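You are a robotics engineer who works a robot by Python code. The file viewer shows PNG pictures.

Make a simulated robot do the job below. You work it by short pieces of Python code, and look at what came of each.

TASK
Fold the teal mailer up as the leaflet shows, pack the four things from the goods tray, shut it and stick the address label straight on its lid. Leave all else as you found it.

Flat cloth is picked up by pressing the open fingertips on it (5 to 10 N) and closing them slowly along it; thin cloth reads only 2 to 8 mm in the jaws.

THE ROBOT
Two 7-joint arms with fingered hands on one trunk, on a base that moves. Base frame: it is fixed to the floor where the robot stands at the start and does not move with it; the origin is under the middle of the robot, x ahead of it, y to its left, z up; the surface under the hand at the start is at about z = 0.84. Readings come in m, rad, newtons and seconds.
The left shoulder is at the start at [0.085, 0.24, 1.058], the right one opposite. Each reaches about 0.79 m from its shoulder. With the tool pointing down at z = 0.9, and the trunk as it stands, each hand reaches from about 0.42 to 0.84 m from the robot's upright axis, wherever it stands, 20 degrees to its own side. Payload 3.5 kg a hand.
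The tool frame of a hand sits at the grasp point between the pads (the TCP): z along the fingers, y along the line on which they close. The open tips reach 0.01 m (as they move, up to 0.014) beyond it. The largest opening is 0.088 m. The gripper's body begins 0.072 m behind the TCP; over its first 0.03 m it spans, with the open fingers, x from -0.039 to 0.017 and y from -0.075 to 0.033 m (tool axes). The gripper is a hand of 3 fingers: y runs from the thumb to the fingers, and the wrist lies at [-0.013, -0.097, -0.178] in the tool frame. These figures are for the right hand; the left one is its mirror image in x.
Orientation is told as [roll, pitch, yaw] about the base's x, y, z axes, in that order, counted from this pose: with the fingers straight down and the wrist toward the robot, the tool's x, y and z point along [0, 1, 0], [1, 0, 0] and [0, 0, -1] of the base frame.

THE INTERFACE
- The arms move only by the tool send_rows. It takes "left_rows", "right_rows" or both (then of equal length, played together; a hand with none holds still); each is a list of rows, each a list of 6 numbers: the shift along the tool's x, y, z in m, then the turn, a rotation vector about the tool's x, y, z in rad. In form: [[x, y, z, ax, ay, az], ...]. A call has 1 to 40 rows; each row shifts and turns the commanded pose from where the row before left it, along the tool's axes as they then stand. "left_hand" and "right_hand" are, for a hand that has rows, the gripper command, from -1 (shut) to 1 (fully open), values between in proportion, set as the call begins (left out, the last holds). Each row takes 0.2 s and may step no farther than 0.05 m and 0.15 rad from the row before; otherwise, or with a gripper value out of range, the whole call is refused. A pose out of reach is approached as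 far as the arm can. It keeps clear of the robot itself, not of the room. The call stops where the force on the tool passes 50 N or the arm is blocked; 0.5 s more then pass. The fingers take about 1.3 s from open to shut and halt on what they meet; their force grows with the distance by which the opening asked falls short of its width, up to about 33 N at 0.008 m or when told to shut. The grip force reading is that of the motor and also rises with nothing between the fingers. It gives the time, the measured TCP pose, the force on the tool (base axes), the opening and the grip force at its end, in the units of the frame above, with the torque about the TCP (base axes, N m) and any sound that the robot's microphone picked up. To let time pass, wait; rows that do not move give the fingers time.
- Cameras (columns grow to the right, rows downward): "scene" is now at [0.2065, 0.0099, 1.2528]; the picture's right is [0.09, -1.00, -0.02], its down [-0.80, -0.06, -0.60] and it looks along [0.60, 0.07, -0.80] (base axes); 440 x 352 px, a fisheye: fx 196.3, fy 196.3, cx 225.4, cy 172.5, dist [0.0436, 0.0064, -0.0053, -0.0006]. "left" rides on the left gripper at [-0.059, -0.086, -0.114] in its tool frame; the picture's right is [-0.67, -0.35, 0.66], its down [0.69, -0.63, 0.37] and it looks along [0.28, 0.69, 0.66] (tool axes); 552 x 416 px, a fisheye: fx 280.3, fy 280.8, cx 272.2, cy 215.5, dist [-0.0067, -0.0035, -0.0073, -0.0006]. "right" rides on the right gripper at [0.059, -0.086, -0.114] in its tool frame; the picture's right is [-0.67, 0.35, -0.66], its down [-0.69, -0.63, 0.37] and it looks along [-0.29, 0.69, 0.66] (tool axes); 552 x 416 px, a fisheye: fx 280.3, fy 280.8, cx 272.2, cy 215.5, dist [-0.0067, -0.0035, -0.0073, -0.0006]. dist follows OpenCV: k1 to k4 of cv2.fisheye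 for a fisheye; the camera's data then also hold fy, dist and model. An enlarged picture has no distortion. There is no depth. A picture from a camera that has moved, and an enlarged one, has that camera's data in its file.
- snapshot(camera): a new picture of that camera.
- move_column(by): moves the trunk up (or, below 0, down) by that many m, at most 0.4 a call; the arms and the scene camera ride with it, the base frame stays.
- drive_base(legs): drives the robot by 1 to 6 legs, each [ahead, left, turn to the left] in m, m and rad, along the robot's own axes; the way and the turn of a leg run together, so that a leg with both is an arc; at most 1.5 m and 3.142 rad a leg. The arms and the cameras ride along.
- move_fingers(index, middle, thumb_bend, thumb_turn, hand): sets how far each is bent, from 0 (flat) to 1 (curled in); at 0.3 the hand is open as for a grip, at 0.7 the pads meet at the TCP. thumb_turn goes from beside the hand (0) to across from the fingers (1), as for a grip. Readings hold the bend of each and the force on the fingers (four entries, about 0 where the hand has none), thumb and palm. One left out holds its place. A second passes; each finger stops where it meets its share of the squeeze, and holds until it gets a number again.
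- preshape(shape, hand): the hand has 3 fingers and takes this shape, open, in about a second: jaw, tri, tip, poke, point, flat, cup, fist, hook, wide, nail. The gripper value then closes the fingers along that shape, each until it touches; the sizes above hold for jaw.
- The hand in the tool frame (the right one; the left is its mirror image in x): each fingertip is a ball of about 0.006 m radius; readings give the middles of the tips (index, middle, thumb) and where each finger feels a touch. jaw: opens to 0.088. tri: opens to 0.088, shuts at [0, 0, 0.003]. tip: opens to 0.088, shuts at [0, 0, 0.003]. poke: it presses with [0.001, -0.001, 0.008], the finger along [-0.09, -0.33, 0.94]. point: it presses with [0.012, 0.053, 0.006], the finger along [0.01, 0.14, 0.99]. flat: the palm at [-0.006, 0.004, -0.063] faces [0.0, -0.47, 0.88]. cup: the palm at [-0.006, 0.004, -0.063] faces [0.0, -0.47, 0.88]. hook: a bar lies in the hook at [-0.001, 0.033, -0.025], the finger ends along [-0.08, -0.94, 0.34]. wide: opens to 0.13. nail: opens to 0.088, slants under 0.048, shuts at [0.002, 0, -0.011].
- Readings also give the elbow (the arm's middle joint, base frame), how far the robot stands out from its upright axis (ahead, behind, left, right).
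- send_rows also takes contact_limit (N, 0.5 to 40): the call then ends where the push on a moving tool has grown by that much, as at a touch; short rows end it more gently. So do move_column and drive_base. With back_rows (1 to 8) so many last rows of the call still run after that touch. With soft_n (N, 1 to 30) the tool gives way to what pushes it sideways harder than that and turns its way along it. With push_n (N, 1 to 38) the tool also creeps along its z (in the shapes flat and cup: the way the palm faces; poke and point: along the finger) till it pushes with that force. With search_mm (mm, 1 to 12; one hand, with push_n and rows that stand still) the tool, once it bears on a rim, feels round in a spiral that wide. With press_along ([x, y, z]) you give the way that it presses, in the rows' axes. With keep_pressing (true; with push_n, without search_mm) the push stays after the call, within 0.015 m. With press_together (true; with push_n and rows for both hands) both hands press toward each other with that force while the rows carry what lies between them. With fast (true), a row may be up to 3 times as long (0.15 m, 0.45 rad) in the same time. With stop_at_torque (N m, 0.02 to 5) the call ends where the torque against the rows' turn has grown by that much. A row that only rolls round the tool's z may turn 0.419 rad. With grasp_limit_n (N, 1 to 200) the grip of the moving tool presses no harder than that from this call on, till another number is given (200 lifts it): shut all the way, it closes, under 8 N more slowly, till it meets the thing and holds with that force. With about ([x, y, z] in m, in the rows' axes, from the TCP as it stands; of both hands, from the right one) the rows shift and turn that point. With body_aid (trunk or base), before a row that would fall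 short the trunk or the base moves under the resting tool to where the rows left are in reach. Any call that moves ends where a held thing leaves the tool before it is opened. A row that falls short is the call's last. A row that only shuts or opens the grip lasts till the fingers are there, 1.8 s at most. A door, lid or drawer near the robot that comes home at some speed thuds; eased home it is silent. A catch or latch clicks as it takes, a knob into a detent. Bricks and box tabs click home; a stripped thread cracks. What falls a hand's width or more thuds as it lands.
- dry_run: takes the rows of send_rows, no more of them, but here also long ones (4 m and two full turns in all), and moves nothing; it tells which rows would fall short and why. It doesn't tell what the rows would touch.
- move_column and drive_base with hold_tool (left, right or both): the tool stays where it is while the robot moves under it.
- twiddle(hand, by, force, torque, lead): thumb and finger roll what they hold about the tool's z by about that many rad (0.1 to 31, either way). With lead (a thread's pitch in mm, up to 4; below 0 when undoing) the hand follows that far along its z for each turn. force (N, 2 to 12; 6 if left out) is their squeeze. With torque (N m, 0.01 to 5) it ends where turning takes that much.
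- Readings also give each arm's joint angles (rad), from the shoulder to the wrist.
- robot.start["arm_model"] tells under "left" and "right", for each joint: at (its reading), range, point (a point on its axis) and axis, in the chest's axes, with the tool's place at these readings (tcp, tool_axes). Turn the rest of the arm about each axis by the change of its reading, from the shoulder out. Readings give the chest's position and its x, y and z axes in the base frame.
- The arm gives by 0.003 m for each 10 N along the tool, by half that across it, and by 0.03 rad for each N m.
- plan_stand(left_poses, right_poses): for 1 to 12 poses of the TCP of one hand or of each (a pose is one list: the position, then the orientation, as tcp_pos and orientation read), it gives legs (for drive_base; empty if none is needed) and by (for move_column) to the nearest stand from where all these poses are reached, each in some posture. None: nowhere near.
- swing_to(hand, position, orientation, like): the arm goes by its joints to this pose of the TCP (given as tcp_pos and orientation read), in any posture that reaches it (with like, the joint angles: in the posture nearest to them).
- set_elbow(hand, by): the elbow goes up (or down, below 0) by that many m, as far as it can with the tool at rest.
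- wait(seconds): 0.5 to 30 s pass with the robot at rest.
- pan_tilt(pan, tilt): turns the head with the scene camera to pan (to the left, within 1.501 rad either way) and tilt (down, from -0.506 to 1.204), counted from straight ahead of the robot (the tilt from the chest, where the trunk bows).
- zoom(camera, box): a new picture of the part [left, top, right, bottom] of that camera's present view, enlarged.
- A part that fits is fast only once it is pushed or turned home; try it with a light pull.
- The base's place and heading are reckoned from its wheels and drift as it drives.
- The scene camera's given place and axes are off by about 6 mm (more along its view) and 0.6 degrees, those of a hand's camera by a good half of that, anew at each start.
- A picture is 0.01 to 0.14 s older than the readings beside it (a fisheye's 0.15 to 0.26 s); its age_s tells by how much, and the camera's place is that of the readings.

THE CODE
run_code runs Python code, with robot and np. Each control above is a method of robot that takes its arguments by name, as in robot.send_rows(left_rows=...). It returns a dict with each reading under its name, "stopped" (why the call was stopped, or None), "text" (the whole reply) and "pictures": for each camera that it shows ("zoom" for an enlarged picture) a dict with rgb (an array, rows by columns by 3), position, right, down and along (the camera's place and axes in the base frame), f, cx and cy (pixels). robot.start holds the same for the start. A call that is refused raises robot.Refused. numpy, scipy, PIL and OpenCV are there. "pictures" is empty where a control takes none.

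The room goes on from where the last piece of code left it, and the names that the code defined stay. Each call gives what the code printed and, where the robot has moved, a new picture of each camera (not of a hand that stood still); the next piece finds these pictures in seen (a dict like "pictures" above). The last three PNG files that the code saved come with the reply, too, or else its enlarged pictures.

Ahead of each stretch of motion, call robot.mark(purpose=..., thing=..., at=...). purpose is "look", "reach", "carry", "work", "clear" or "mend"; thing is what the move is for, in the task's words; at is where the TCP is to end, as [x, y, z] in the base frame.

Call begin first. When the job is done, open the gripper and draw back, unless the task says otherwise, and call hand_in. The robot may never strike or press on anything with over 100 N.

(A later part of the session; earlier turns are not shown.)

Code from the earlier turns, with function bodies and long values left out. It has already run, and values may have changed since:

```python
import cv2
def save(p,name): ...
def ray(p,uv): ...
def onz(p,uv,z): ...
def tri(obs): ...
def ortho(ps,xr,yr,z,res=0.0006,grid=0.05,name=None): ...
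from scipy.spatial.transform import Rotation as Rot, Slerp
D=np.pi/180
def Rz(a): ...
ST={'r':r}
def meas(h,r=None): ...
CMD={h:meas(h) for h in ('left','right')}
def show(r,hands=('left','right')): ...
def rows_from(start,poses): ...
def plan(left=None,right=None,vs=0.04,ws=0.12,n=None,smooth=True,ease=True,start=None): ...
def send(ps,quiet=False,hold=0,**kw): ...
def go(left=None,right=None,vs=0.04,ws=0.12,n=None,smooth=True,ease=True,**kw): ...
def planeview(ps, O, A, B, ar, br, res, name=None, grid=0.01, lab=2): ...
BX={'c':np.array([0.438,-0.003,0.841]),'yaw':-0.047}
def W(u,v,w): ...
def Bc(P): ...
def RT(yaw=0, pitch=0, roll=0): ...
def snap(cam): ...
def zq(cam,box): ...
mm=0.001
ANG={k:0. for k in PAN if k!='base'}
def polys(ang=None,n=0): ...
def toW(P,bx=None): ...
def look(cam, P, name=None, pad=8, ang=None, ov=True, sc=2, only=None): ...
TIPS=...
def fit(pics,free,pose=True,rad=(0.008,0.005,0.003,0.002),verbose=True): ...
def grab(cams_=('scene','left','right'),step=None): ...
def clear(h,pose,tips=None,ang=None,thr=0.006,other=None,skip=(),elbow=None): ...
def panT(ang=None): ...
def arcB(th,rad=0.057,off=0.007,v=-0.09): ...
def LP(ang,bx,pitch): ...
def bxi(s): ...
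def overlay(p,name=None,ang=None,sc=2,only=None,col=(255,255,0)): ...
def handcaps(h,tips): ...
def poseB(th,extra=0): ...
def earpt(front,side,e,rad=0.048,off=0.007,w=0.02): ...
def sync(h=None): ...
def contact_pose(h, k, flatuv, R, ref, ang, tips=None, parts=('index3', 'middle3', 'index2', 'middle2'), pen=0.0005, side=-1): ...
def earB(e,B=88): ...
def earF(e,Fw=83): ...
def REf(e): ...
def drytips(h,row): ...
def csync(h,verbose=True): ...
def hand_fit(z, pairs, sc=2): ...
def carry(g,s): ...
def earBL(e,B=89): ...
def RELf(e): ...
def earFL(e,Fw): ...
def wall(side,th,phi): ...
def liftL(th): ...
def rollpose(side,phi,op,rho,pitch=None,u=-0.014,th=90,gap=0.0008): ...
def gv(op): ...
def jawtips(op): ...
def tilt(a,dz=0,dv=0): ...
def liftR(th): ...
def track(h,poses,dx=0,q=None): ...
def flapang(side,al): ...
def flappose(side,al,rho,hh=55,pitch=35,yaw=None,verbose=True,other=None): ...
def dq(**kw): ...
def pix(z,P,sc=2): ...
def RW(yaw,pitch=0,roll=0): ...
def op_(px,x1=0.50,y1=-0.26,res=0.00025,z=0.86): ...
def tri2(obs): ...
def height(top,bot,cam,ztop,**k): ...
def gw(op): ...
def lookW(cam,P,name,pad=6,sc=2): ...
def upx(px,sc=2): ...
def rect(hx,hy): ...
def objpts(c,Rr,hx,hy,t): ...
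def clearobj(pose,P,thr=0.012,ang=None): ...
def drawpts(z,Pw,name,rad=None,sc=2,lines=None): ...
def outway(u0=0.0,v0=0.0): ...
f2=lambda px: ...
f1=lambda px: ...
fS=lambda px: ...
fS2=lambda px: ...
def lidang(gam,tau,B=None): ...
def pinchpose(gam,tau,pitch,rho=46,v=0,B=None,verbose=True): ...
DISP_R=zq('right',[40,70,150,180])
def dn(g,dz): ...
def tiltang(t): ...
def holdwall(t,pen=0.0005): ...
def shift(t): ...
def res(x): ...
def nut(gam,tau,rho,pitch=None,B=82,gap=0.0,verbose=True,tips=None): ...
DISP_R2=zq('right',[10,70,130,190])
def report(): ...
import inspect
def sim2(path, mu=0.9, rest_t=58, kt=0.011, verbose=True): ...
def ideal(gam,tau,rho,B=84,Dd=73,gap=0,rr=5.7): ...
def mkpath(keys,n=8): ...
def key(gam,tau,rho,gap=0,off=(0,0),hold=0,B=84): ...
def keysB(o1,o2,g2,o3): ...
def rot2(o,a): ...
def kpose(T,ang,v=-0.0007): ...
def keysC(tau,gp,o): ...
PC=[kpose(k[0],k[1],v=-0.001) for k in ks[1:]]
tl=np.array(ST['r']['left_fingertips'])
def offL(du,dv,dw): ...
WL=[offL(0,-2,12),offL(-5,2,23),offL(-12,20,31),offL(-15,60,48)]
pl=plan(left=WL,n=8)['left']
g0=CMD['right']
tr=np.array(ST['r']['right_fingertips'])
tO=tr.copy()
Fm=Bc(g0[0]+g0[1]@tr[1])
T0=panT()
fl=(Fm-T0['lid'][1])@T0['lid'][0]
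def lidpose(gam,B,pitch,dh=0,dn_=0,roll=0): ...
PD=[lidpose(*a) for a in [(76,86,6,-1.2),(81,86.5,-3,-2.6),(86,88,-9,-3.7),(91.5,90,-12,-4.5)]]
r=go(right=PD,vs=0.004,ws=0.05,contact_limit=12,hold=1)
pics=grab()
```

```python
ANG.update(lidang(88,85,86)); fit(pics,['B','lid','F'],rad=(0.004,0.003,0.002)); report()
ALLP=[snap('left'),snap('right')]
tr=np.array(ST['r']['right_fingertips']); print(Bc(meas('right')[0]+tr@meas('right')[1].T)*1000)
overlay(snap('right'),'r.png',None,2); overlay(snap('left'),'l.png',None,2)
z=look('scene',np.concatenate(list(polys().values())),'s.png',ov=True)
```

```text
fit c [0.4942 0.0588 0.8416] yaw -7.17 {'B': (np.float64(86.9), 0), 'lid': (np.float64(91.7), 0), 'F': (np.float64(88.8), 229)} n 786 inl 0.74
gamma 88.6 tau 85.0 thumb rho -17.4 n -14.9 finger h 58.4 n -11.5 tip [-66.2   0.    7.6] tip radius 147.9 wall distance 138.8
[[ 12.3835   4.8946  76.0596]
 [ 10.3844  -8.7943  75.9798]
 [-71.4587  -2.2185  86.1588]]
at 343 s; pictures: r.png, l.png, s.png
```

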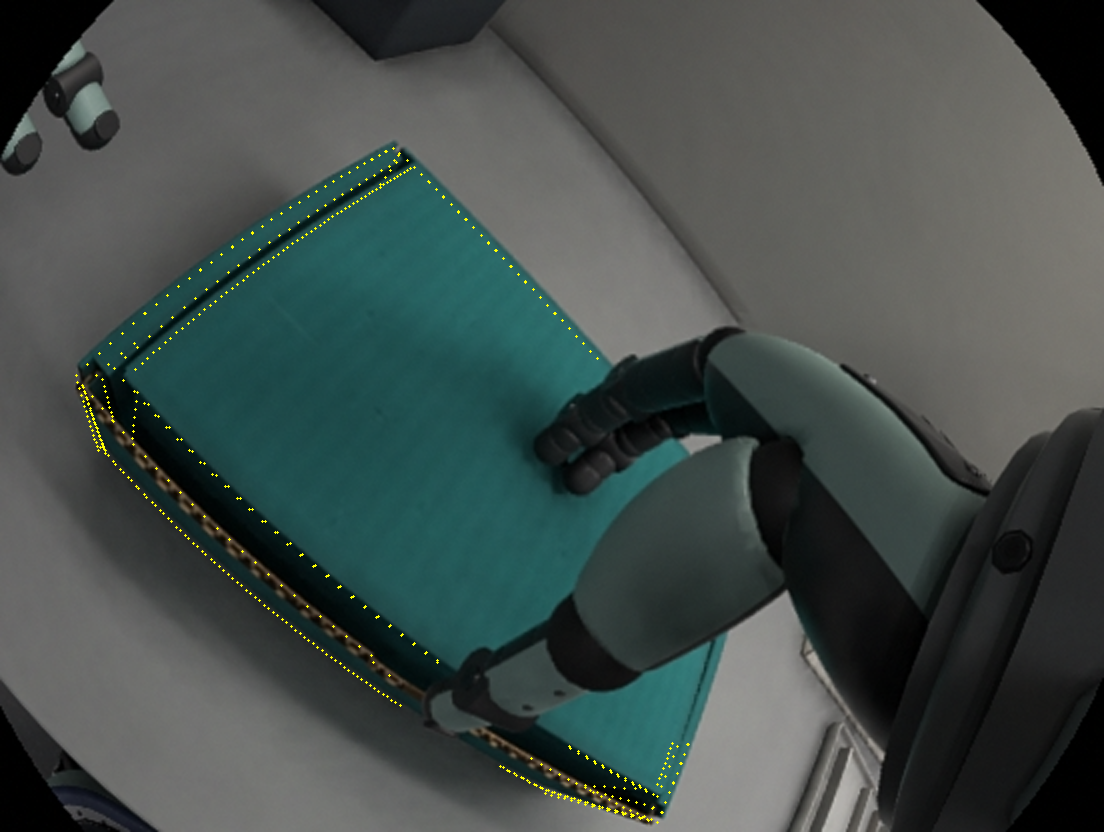

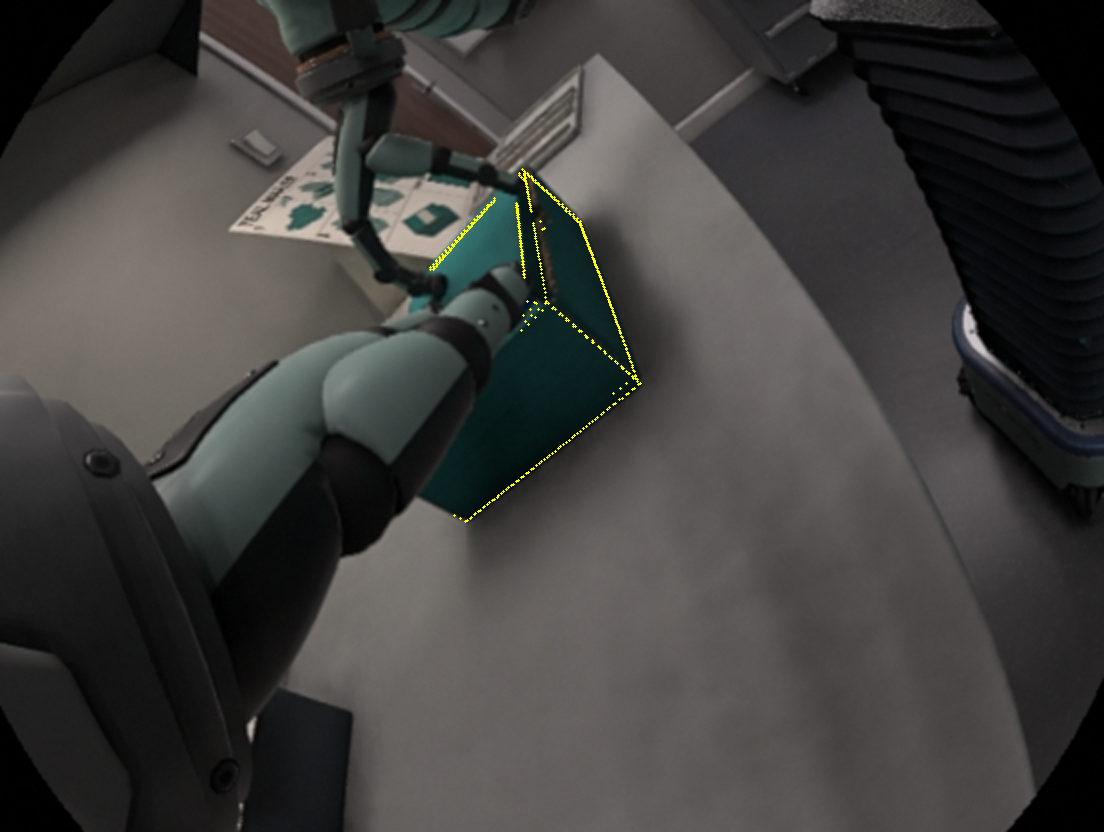

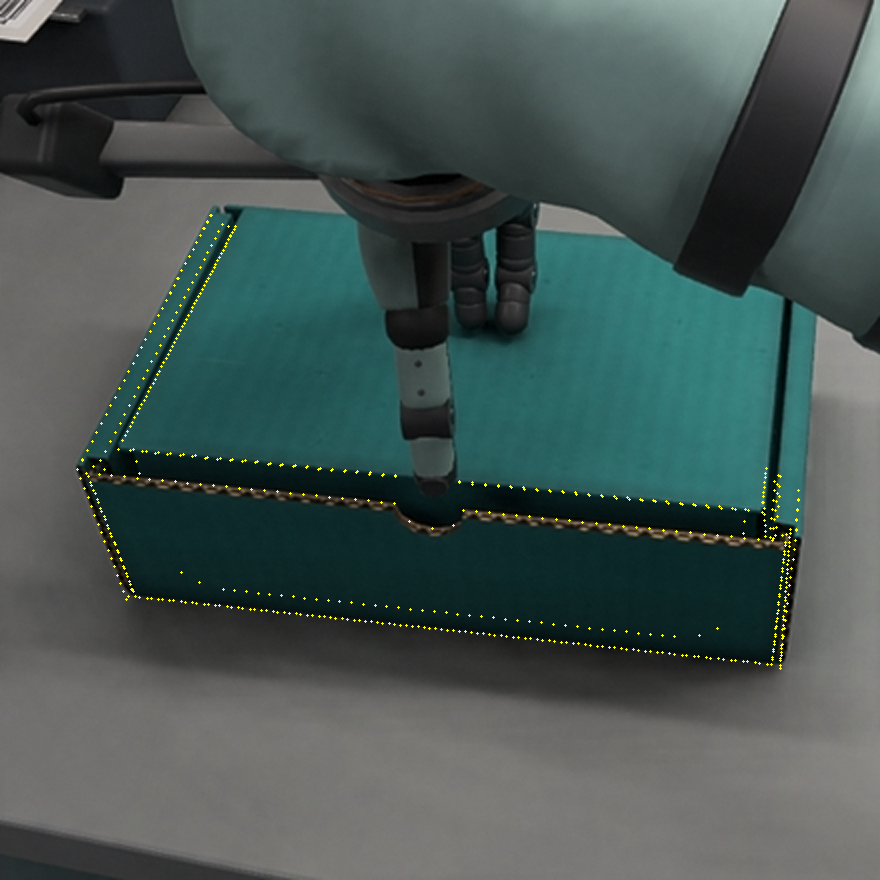

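```python
csync('right'); g0=CMD['right']; Rb=Rz(BX['yaw'])
ps=[(g0[0]+Rb@np.array([du,0,dw])*mm,g0[1]) for du,dw in [(0,-1.5),(0,-3),(0,-3),(0,-3),(-1.2,-3),(-2.4,-3),(-3.6,-3),(-4.8,-3),(-4.8,-3)]]
robot.mark(purpose='work',thing='mailer lid',at=[float(x) for x in ps[-1][0]])
r=send({'right':ps},push_n=10)
print(r['text'])
tr=np.array(ST['r']['right_fingertips']); print(Bc(meas('right')[0]+tr@meas('right')[1].T)*1000)
z=look('scene',np.concatenate(list(polys().values())),'s.png',ov=True)
```

```text
right cmd shift [-0.0008 -0.0015  0.0013] rot [ 0.0006  0.     -0.0026] vs measured [-0.0008 -0.0015  0.0013]
t 345.4 stopped None
  right p [0.4659 0.0632 0.9188] o [-0.1  5.6 -7.6] F [3.0, -0.3, 9.3] T [-0.12, -0.39, 0.03] op 0.0682 gf 4.3 ff [0.1, 9.7, 0.0, 0.1, 0.0, 0.0] q [ 1.64  0.31 -0.94  1.4   1.56 -2.21  2.13]
  >> right_touch: [-, [-0.0075, 0.0379, 0.0091], -]
  >> right joints allow a turn about the tool's z of: [1.047, -2.094]
  off right [ 0.0006 -0.0001  0.0028] 0.012
t: 345.4
left_tcp_pos: [0.4625, 0.3007, 0.9053]
left_orientation: [0.001, -0.194, -1.502]
left_force: [0.0, 0.6, 0.7]
left_ft_torque: [0.03, -0.01, -0.03]
left_opening: 0.0
left_grip_force: 0.1
left_shape: flat
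left_bend: [0.0, 0.0, 0.7, 0.0]
left_finger forces: [0.0, 0.1, 0.1, 0.0, 0.0, 0.0]
left_fingertips: [[-0.011, 0.0808, -0.0208], [0.0091, 0.0887, -0.0157], [-0.034, 0.0478, -0.0399]]
left_joint angles: [1.054, 1.07, -0.368, 1.251, 2.571, -1.92, -0.56]
left_elbow: [0.1863, 0.4559, 0.9904]
right_tcp_pos: [0.4659, 0.0632, 0.9188]
right_orientation: [-0.001, 0.098, -0.133]
right_force: [3.0, -0.3, 9.3]
right_ft_torque: [-0.12, -0.39, 0.03]
right_opening: 0.0682
right_grip_force: 4.3
right_shape: fingers
right_bend: [0.43, 0.42, 0.33, 1.0]
right_finger forces: [0.1, 9.7, 0.0, 0.1, 0.0, 0.0]
right_fingertips: [[0.0052, 0.0358, 0.0033], [-0.0085, 0.038, 0.0026], [-0.0025, -0.0461, 0.0018]]
right_touch: [-, [-0.0075, 0.0379, 0.0091], -]
right_joint angles: [1.644, 0.314, -0.944, 1.403, 1.56, -2.213, 2.128]
right_elbow: [0.2934, -0.2026, 1.0314]
right joints allow a turn about the tool's z of: [1.047, -2.094]
trunk travel left (down, up): [-0.15, 0.304]
robot x, y, heading: [-0.1091, -0.0019, 0.003]
stands out: [0.639, 0.238, 0.531, 0.299]
chest position: [-0.0638, 0.0021, 1.0681]
chest axes: [[0.9696, 0.0013, -0.2448], [-0.0017, 1.0, -0.0014], [0.2448, 0.0018, 0.9696]]
head pan, tilt: [-0.002, 0.548]
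[[  6.7223   5.7499  70.4079]
 [  8.8747  -7.9666  70.9029]
 [-74.6947  -1.314   79.9217]]
at 345 s; pictures: scene, right, s.png
```

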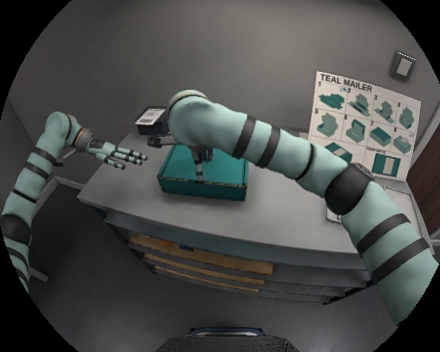

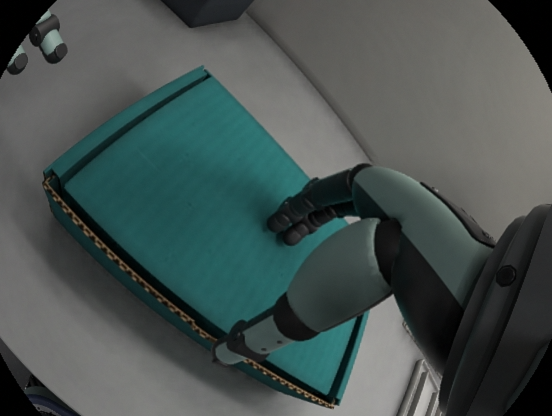

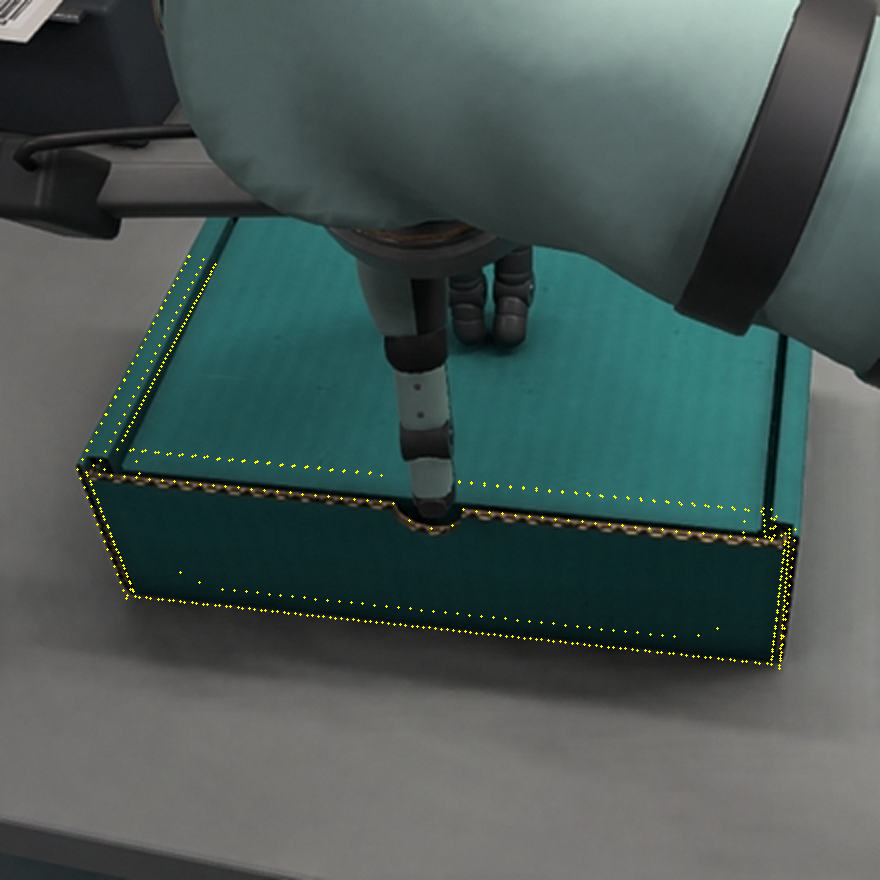

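```python
csync('right'); g0=CMD['right']
Rr=RT(15,12)
WR=[(g0[0]+[0,0,0.012],g0[1]),(g0[0]+Rb@np.array([0,-0.02,0.045]),RT(3,-1)),(W(-0.02,-0.15,0.15),Rr)]
print(dq(right=WR))
robot.mark(purpose='clear',thing='mailer lid',at=[float(x) for x in WR[-1][0]])
r=go(right=WR,vs=0.025,ws=0.08)
ANG.update(lidang(90,86,87.5)); pics=grab(); fit(pics,['B','lid','F'],rad=(0.004,0.003,0.002)); report()
overlay(snap('right'),'r.png',None,2)
z=look('scene',np.concatenate(list(polys().values())),'s.png',ov=False)
```

```text
right cmd shift [-0.0012 -0.0018 -0.0001] rot [-0.0024 -0.0017 -0.0003] vs measured [-0.0018 -0.0018 -0.0029]
every row is in reach
t 348.4 stopped None
  right p [ 0.4551 -0.0862  0.9916] o [  0.1 -12.3   8.1] F [0.0, 0.0, 0.3] T [0.05, 0.0, -0.03] op 0.0681 gf 0.0 ff [0.0, 0.1, 0.0, 0.0, 0.0, 0.1] q [ 1.41  0.82 -0.69  2.05  1.45 -2.08  1.77]
  >> right joints allow a turn about the tool's z of: [0.873, -2.443]
fit c [0.4941 0.0589 0.8416] yaw -7.07 {'B': (np.float64(87.5), 0), 'lid': (np.float64(93.3), 38), 'F': (np.float64(89.1), 236)} n 891 inl 0.76
gamma 90.8 tau 86.0 thumb rho -75.9 n -8.3 finger h 56.3 n -92.0 tip [-63.5   0.    2.3] tip radius 146.9 wall distance 137.8
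at 348 s; pictures: scene, right, r.png, s.png
```

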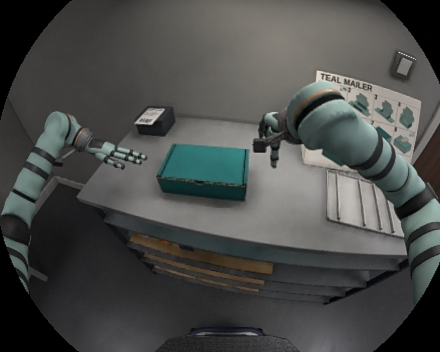

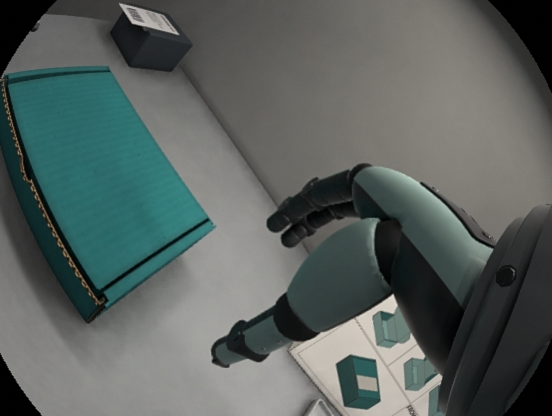

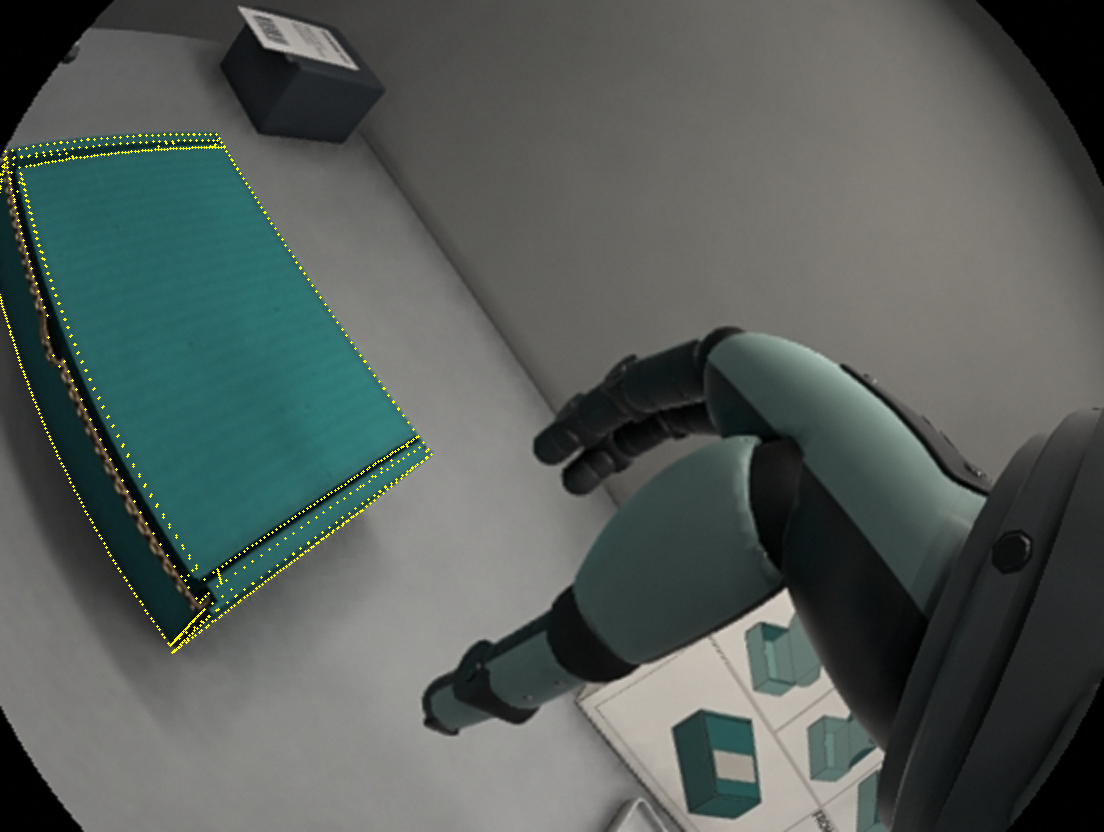

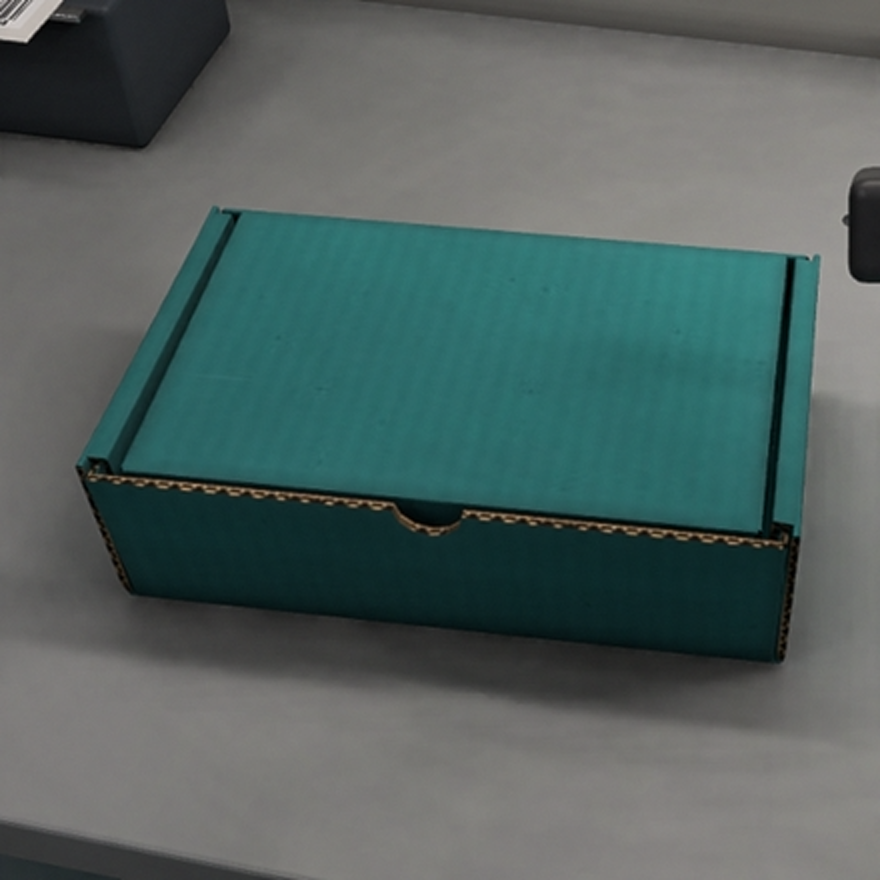

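```python
zs=zq('scene',[124,92,184,148]); zr=zq('right',[106,0,200,80])
def up(z,name,s=2): save(cv2.resize(z['rgb'],None,fx=s,fy=s,interpolation=cv2.INTER_CUBIC),name)
up(zs,'zs.png'); up(zr,'zr.png'); up(DISP_R2,'zr2.png')
print(zs['rgb'].shape,zr['rgb'].shape,DISP_R['rgb'].shape,DISP_R2['rgb'].shape)
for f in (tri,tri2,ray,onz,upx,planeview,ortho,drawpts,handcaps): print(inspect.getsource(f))
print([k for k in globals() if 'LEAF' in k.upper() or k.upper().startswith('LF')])
```

```text
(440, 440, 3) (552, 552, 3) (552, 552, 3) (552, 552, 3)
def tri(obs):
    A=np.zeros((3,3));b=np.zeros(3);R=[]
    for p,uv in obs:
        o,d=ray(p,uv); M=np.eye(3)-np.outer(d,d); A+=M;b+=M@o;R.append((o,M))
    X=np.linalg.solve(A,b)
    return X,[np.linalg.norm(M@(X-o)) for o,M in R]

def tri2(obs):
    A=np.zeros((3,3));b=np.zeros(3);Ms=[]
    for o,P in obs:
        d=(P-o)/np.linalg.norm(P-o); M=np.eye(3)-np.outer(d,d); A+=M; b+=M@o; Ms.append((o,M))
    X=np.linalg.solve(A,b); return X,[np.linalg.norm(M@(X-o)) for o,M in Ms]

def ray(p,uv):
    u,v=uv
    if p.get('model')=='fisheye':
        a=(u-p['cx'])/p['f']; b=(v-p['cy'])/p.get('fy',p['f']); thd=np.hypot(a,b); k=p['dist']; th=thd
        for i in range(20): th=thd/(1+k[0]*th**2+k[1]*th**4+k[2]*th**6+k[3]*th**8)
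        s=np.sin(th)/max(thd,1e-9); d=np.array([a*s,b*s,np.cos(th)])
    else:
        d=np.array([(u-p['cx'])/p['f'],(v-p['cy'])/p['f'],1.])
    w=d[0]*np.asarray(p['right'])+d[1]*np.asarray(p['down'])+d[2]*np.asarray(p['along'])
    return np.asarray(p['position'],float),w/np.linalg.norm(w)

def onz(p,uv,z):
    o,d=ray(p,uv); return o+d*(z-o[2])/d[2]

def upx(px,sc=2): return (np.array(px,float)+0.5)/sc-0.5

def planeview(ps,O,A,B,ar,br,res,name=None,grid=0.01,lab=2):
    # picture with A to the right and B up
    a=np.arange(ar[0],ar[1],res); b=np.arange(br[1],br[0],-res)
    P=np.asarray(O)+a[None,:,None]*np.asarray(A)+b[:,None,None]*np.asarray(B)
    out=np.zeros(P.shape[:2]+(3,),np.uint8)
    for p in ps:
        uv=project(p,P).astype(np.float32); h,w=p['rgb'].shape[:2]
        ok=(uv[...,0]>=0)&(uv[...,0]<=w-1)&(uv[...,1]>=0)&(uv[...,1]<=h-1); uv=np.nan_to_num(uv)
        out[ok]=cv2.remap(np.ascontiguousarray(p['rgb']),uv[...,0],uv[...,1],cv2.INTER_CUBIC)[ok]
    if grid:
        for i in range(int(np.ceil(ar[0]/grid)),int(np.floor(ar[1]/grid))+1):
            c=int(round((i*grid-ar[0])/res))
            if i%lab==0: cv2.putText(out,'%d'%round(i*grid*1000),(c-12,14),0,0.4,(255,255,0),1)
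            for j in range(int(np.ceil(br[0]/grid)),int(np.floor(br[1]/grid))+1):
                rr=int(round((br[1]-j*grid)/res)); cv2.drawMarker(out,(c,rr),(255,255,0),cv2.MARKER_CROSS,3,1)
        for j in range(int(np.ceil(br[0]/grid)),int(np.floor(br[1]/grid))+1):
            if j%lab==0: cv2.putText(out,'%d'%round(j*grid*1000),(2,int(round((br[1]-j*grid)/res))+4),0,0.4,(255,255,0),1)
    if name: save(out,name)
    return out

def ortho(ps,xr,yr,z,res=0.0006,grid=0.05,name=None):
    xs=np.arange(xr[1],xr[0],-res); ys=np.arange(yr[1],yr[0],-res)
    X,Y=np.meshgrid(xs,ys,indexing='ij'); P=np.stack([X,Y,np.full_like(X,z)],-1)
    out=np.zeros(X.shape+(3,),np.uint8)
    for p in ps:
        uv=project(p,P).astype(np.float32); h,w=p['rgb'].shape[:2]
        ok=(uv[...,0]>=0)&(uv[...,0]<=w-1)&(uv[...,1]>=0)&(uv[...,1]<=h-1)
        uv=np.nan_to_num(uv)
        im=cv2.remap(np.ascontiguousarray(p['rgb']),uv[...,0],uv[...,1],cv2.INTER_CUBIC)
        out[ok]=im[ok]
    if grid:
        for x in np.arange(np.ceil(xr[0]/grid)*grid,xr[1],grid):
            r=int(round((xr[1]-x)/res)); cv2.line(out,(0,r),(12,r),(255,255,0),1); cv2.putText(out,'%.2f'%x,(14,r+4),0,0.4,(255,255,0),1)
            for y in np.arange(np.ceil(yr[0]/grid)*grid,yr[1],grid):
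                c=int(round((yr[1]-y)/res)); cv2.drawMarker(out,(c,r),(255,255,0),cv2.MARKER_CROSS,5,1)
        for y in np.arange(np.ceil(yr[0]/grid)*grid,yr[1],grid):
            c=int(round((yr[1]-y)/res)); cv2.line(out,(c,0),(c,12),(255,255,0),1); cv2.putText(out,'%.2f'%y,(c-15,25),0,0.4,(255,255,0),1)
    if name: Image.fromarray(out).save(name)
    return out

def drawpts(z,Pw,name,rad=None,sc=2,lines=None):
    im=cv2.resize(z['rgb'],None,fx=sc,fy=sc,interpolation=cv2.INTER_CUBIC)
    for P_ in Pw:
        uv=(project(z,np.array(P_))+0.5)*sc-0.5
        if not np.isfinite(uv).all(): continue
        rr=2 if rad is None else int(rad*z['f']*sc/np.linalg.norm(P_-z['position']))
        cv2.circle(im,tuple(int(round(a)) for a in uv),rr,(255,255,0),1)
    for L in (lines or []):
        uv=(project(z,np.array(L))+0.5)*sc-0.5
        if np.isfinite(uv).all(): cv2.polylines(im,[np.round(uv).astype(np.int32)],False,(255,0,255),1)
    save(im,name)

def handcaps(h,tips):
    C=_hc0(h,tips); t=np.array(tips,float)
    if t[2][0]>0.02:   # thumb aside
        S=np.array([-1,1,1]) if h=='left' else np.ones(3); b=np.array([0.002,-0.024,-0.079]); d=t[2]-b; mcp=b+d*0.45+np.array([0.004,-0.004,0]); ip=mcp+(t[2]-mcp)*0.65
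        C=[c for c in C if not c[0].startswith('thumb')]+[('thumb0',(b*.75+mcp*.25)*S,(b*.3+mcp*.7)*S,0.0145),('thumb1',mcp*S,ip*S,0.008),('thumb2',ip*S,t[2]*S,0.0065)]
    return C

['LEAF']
at 348 s; pictures: zs.png, zr.png, zr2.png
```

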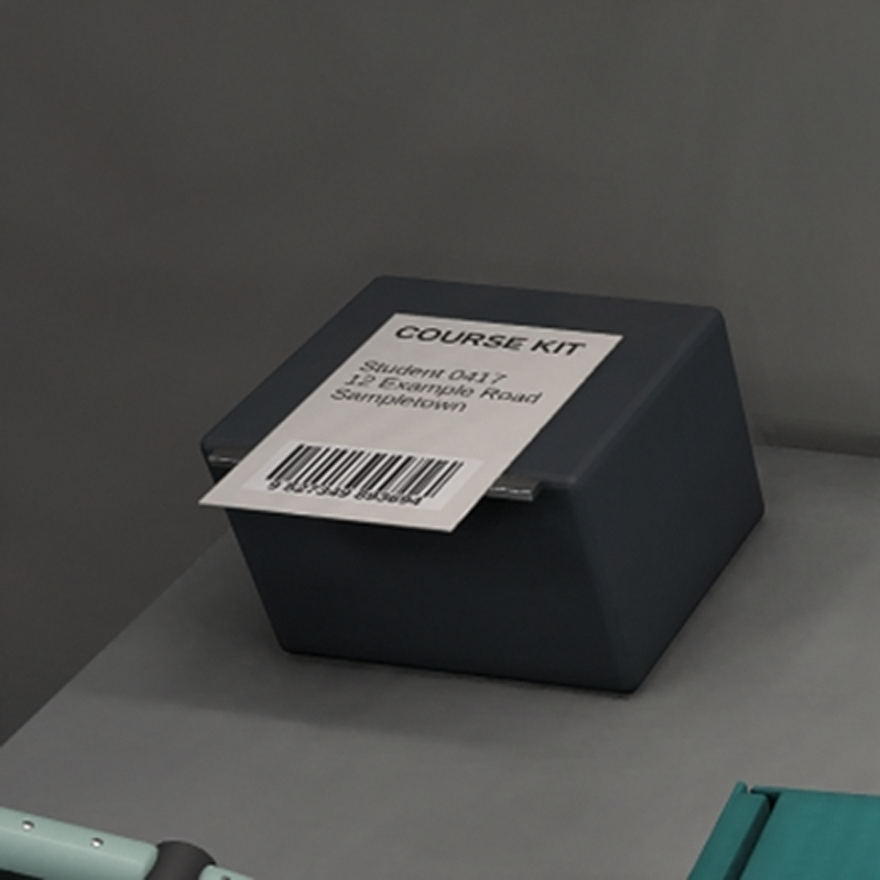

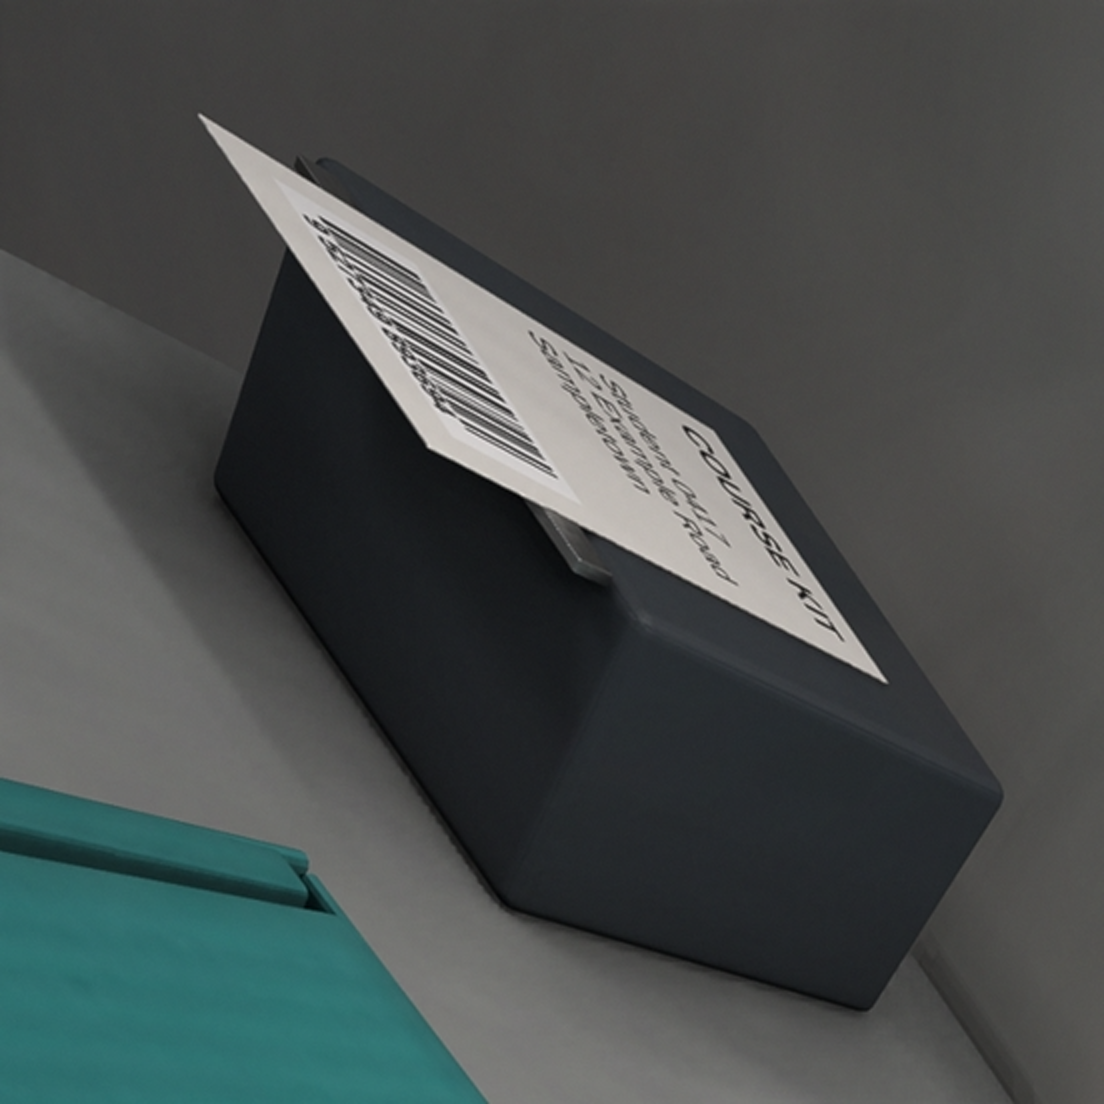

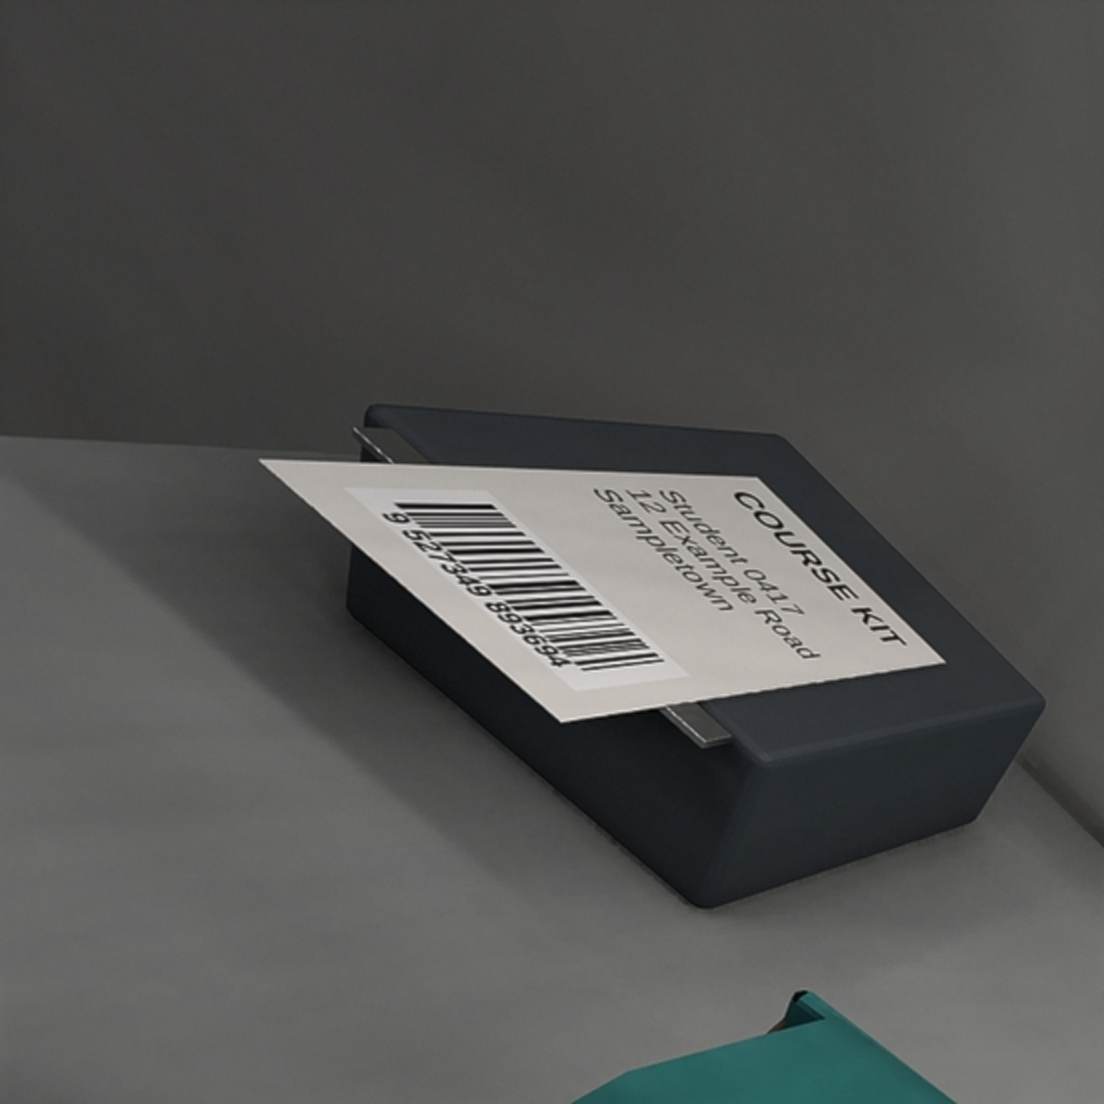

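```python
obs={'NL':[(200,502),(198,113),(259,460)],'NR':[(451,531),(429,447),(560,722)],'FR':[(623,336),(888,683),(946,662)],'FL':[(394,313),(714,425),(757,477)],
'peelR':[(533,491),(579,566),(703,741)],'peelL':[(208,457),(297,157),(353,427)],'topR':[(577,481),(642,622),(765,760)],'footR':[(630,692),(508,907),(706,908)],'footL':[(283,650),(215,484),(346,607)]}
LB={}
for k,v in obs.items():
    X,e=tri([(z_,upx(p_)) for z_,p_ in zip((zs,zr,DISP_R2),v)]); X2,_=tri([(z_,upx(p_)) for z_,p_ in zip((zr,DISP_R2),v[1:])]); LB[k]=X; print(k,X,np.round(np.array(e)*1000,1),X2)
for a,b in (('NL','NR'),('FL','FR'),('NL','FL'),('NR','FR')):
    d=LB[b]-LB[a]; print(a,b,np.linalg.norm(d),np.degrees(np.arctan2(d[1],d[0])),d[2])
am=robot.start['arm_model']['left']; print(am['range'])
z=zq('scene',[300,120,420,195]); up(z,'lf.png')
z=zq('right',[300,300,450,416]); up(z,'lf2.png')
```

```text
NL [0.693  0.3351 0.9165] [0.3 0.5 0.8] [0.6925 0.3344 0.9169]
NR [0.6788 0.2609 0.9161] [0.3 0.2 0.5] [0.6785 0.2604 0.9165]
FR [0.7904 0.2393 0.9167] [0.2 0.4 0.6] [0.7901 0.239  0.9169]
FL [0.8034 0.3131 0.9179] [0.7 0.3 0.9] [0.8021 0.3118 0.9188]
peelR [0.7012 0.245  0.9147] [0.6 0.7 0.2] [0.7017 0.2455 0.914 ]
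peelL [0.7203 0.3432 0.9145] [0.4 0.6 0.8] [0.7199 0.3426 0.9147]
topR [0.7085 0.2346 0.914 ] [0.4 0.8 0.5] [0.7089 0.2351 0.9137]
footR [0.7098 0.2353 0.8415] [0.9 0.6 1.4] [0.709  0.2343 0.8424]
footL [0.731  0.3499 0.8421] [0.2 0.3 0.5] [0.7307 0.3495 0.8425]
NL NR 0.07557799021812937 -100.84905339414509 -0.00032866545442478134
FL FR 0.07501434824929115 -99.97865722065634 -0.0011629500130545534
NL FL 0.11250626013259259 -11.25199583326125 0.0013759733274658625
NR FR 0.11363593291517812 -10.955218477249346 0.0005416887688360905
[[-1.15192, 2.96706], [-0.40143, 2.56563], [-2.56563, 2.56563], [0.03491, 2.51327], [-2.86234, 2.86234], [-2.86234, 2.86234], [-3.00197, 3.00197]]
at 348 s; pictures: lf.png, lf2.png
```

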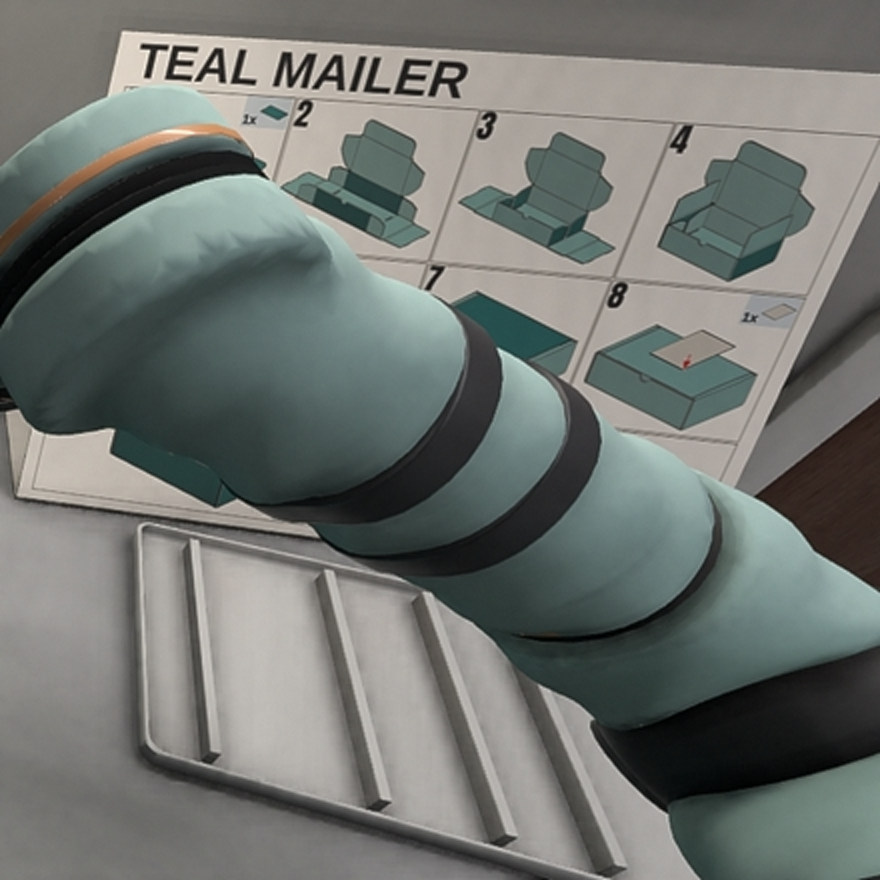

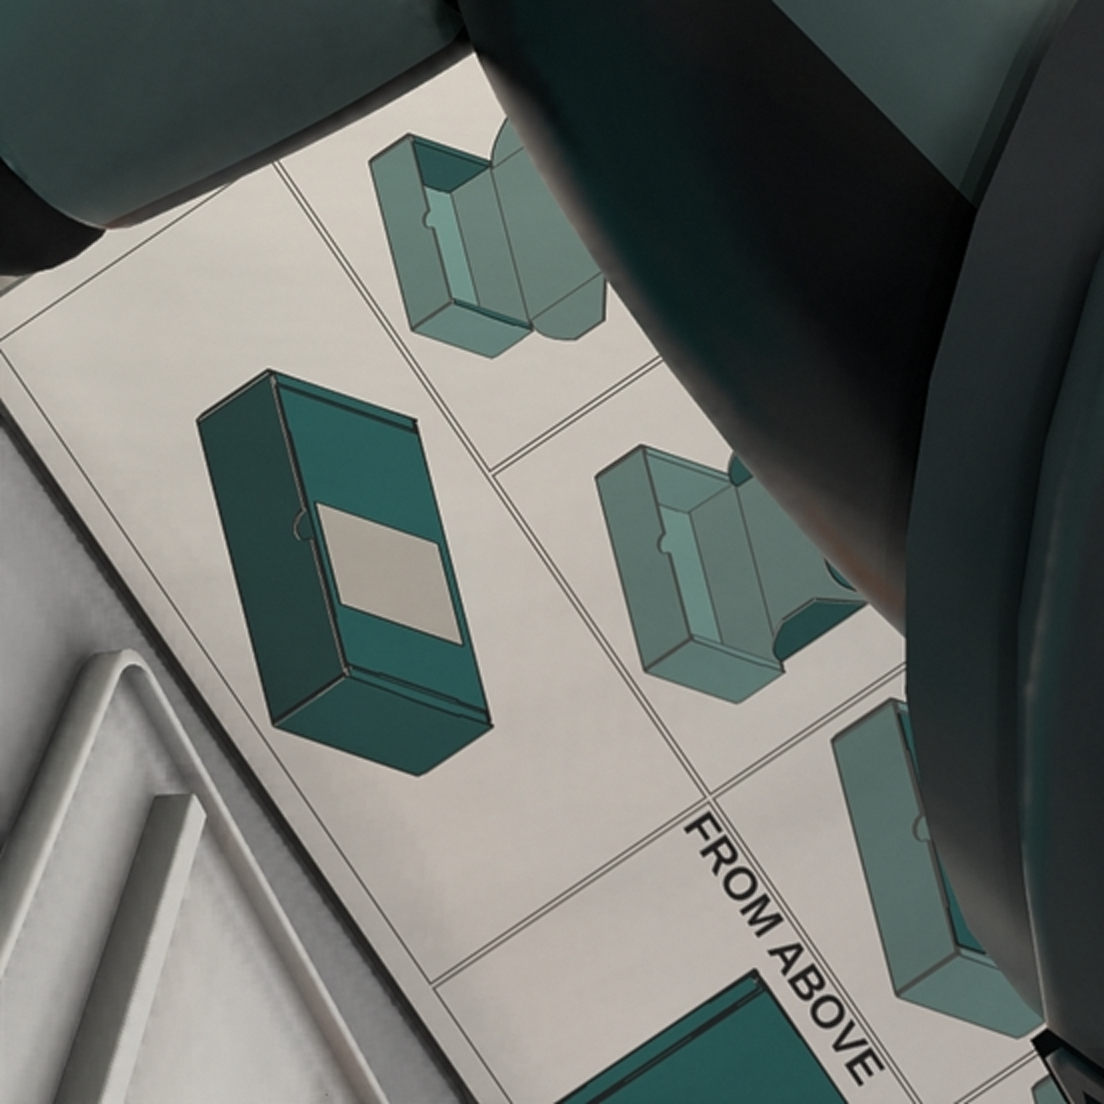

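```python
def RL(yaw,tilt=0,roll=0):
    y_,t=yaw*D,tilt*D; z=np.array([np.cos(y_)*np.cos(t),np.sin(y_)*np.cos(t),-np.sin(t)]); y=np.array([-np.cos(y_)*np.sin(t),-np.sin(y_)*np.sin(t),-np.cos(t)])
    return np.c_[np.cross(y,z),y,z]@Rz(roll*D)
LY=-10.9; la=np.array([np.cos(LY*D),np.sin(LY*D),0]); LN=(LB['NL']+LB['NR'])/2
Rg=RL(LY); Gp=(LN+la*0.007,Rg); Gpre=(LN-la*0.045,Rg)
csync('left'); g0=CMD['left']
dR_=Rot.from_matrix(Rg@g0[1].T); print(dR_.as_rotvec(),np.degrees(dR_.magnitude()))
def full(**kw):
    ps=plan(n=30,**kw); t=robot.dry_run(**{h+'_rows':rows_from(CMD[h],p) for h,p in ps.items()})['text']; return '\n'.join(l[:400] for l in t.split('\n') if 'fingertips' not in l)
Pl=(W(-0.05,-0.02,0.092),RL(BX['yaw']/D,13))
for sg in (1,-1):
    mid=(np.array([0.55,0.31,0.97]),RL(-30,10,sg*90))
    print(sg,np.degrees(Rot.from_matrix(mid[1]@g0[1].T).magnitude()),mid[1][:,1],full(left=[mid,Gpre,Gp]))
print(full(left=[Gpre,Gp]))
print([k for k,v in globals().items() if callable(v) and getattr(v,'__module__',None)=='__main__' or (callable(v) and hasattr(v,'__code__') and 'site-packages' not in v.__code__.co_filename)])
```

```text
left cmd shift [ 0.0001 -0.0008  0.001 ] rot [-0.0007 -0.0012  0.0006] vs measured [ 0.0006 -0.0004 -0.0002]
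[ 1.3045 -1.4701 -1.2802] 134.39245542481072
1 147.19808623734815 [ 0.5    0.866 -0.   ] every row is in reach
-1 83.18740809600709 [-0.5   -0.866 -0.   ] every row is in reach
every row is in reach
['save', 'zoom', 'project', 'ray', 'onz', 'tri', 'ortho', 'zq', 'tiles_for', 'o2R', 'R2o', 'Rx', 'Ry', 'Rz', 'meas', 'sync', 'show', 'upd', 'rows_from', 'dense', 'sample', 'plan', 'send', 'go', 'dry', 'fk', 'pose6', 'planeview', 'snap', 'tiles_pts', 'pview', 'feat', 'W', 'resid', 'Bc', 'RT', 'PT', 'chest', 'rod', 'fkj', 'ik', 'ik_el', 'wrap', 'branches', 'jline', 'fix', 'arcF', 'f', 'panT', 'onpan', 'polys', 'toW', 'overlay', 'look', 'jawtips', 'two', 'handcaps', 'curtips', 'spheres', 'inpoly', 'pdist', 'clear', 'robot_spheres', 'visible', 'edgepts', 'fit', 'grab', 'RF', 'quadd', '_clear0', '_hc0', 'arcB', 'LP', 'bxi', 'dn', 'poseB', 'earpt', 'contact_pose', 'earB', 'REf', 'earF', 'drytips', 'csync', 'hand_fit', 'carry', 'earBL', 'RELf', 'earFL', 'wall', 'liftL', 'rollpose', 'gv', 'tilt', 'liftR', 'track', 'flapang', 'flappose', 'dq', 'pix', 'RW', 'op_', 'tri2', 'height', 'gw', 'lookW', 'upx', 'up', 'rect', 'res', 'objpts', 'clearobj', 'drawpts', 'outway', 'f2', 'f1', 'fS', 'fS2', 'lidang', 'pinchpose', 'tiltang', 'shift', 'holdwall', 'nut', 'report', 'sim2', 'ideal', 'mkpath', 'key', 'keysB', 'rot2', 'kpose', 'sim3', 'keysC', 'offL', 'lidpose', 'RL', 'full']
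at 348 s; pictures: scene
```

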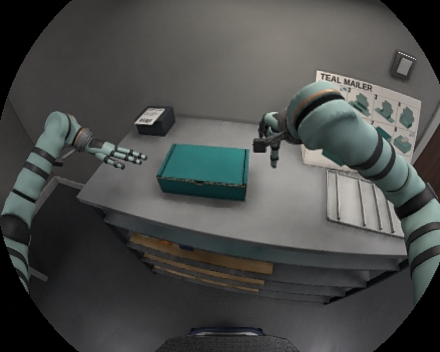

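```python
print(TIPS)
t=robot.dry_run(left_rows=rows_from(CMD['left'],plan(left=[Gpre,Gp,(Gp[0]-la*0.04+[0,0,0.03],Rg),Pl],n=40)['left']))['text']; print(t)
```

```text
{'jaw': [[0.0053, 0.0487, 0.0015], [-0.0096, 0.0501, 0.0027], [0, -0.05, 0.0008]], 'shut': [[0.005, 0.006, 0.003], [-0.009, 0.006, 0.003], [0, -0.007, 0.003]], 'nail': [[0.0005, 0.0273, -0.0105], [-0.0069, -0.0032, -0.0396], [0.0008, -0.0277, -0.0108]], 'flat': [[0.0092, 0.0766, -0.0154], [-0.0091, 0.0861, -0.0129], [0.0398, 0.0425, -0.037]]}
every row is in reach
left fingertips at the last pose, as now bent (base frame): [[0.404, 0.06, 0.859], [0.405, 0.041, 0.85], [0.396, 0.085, 0.895]]
at 348 s; pictures: scene
```

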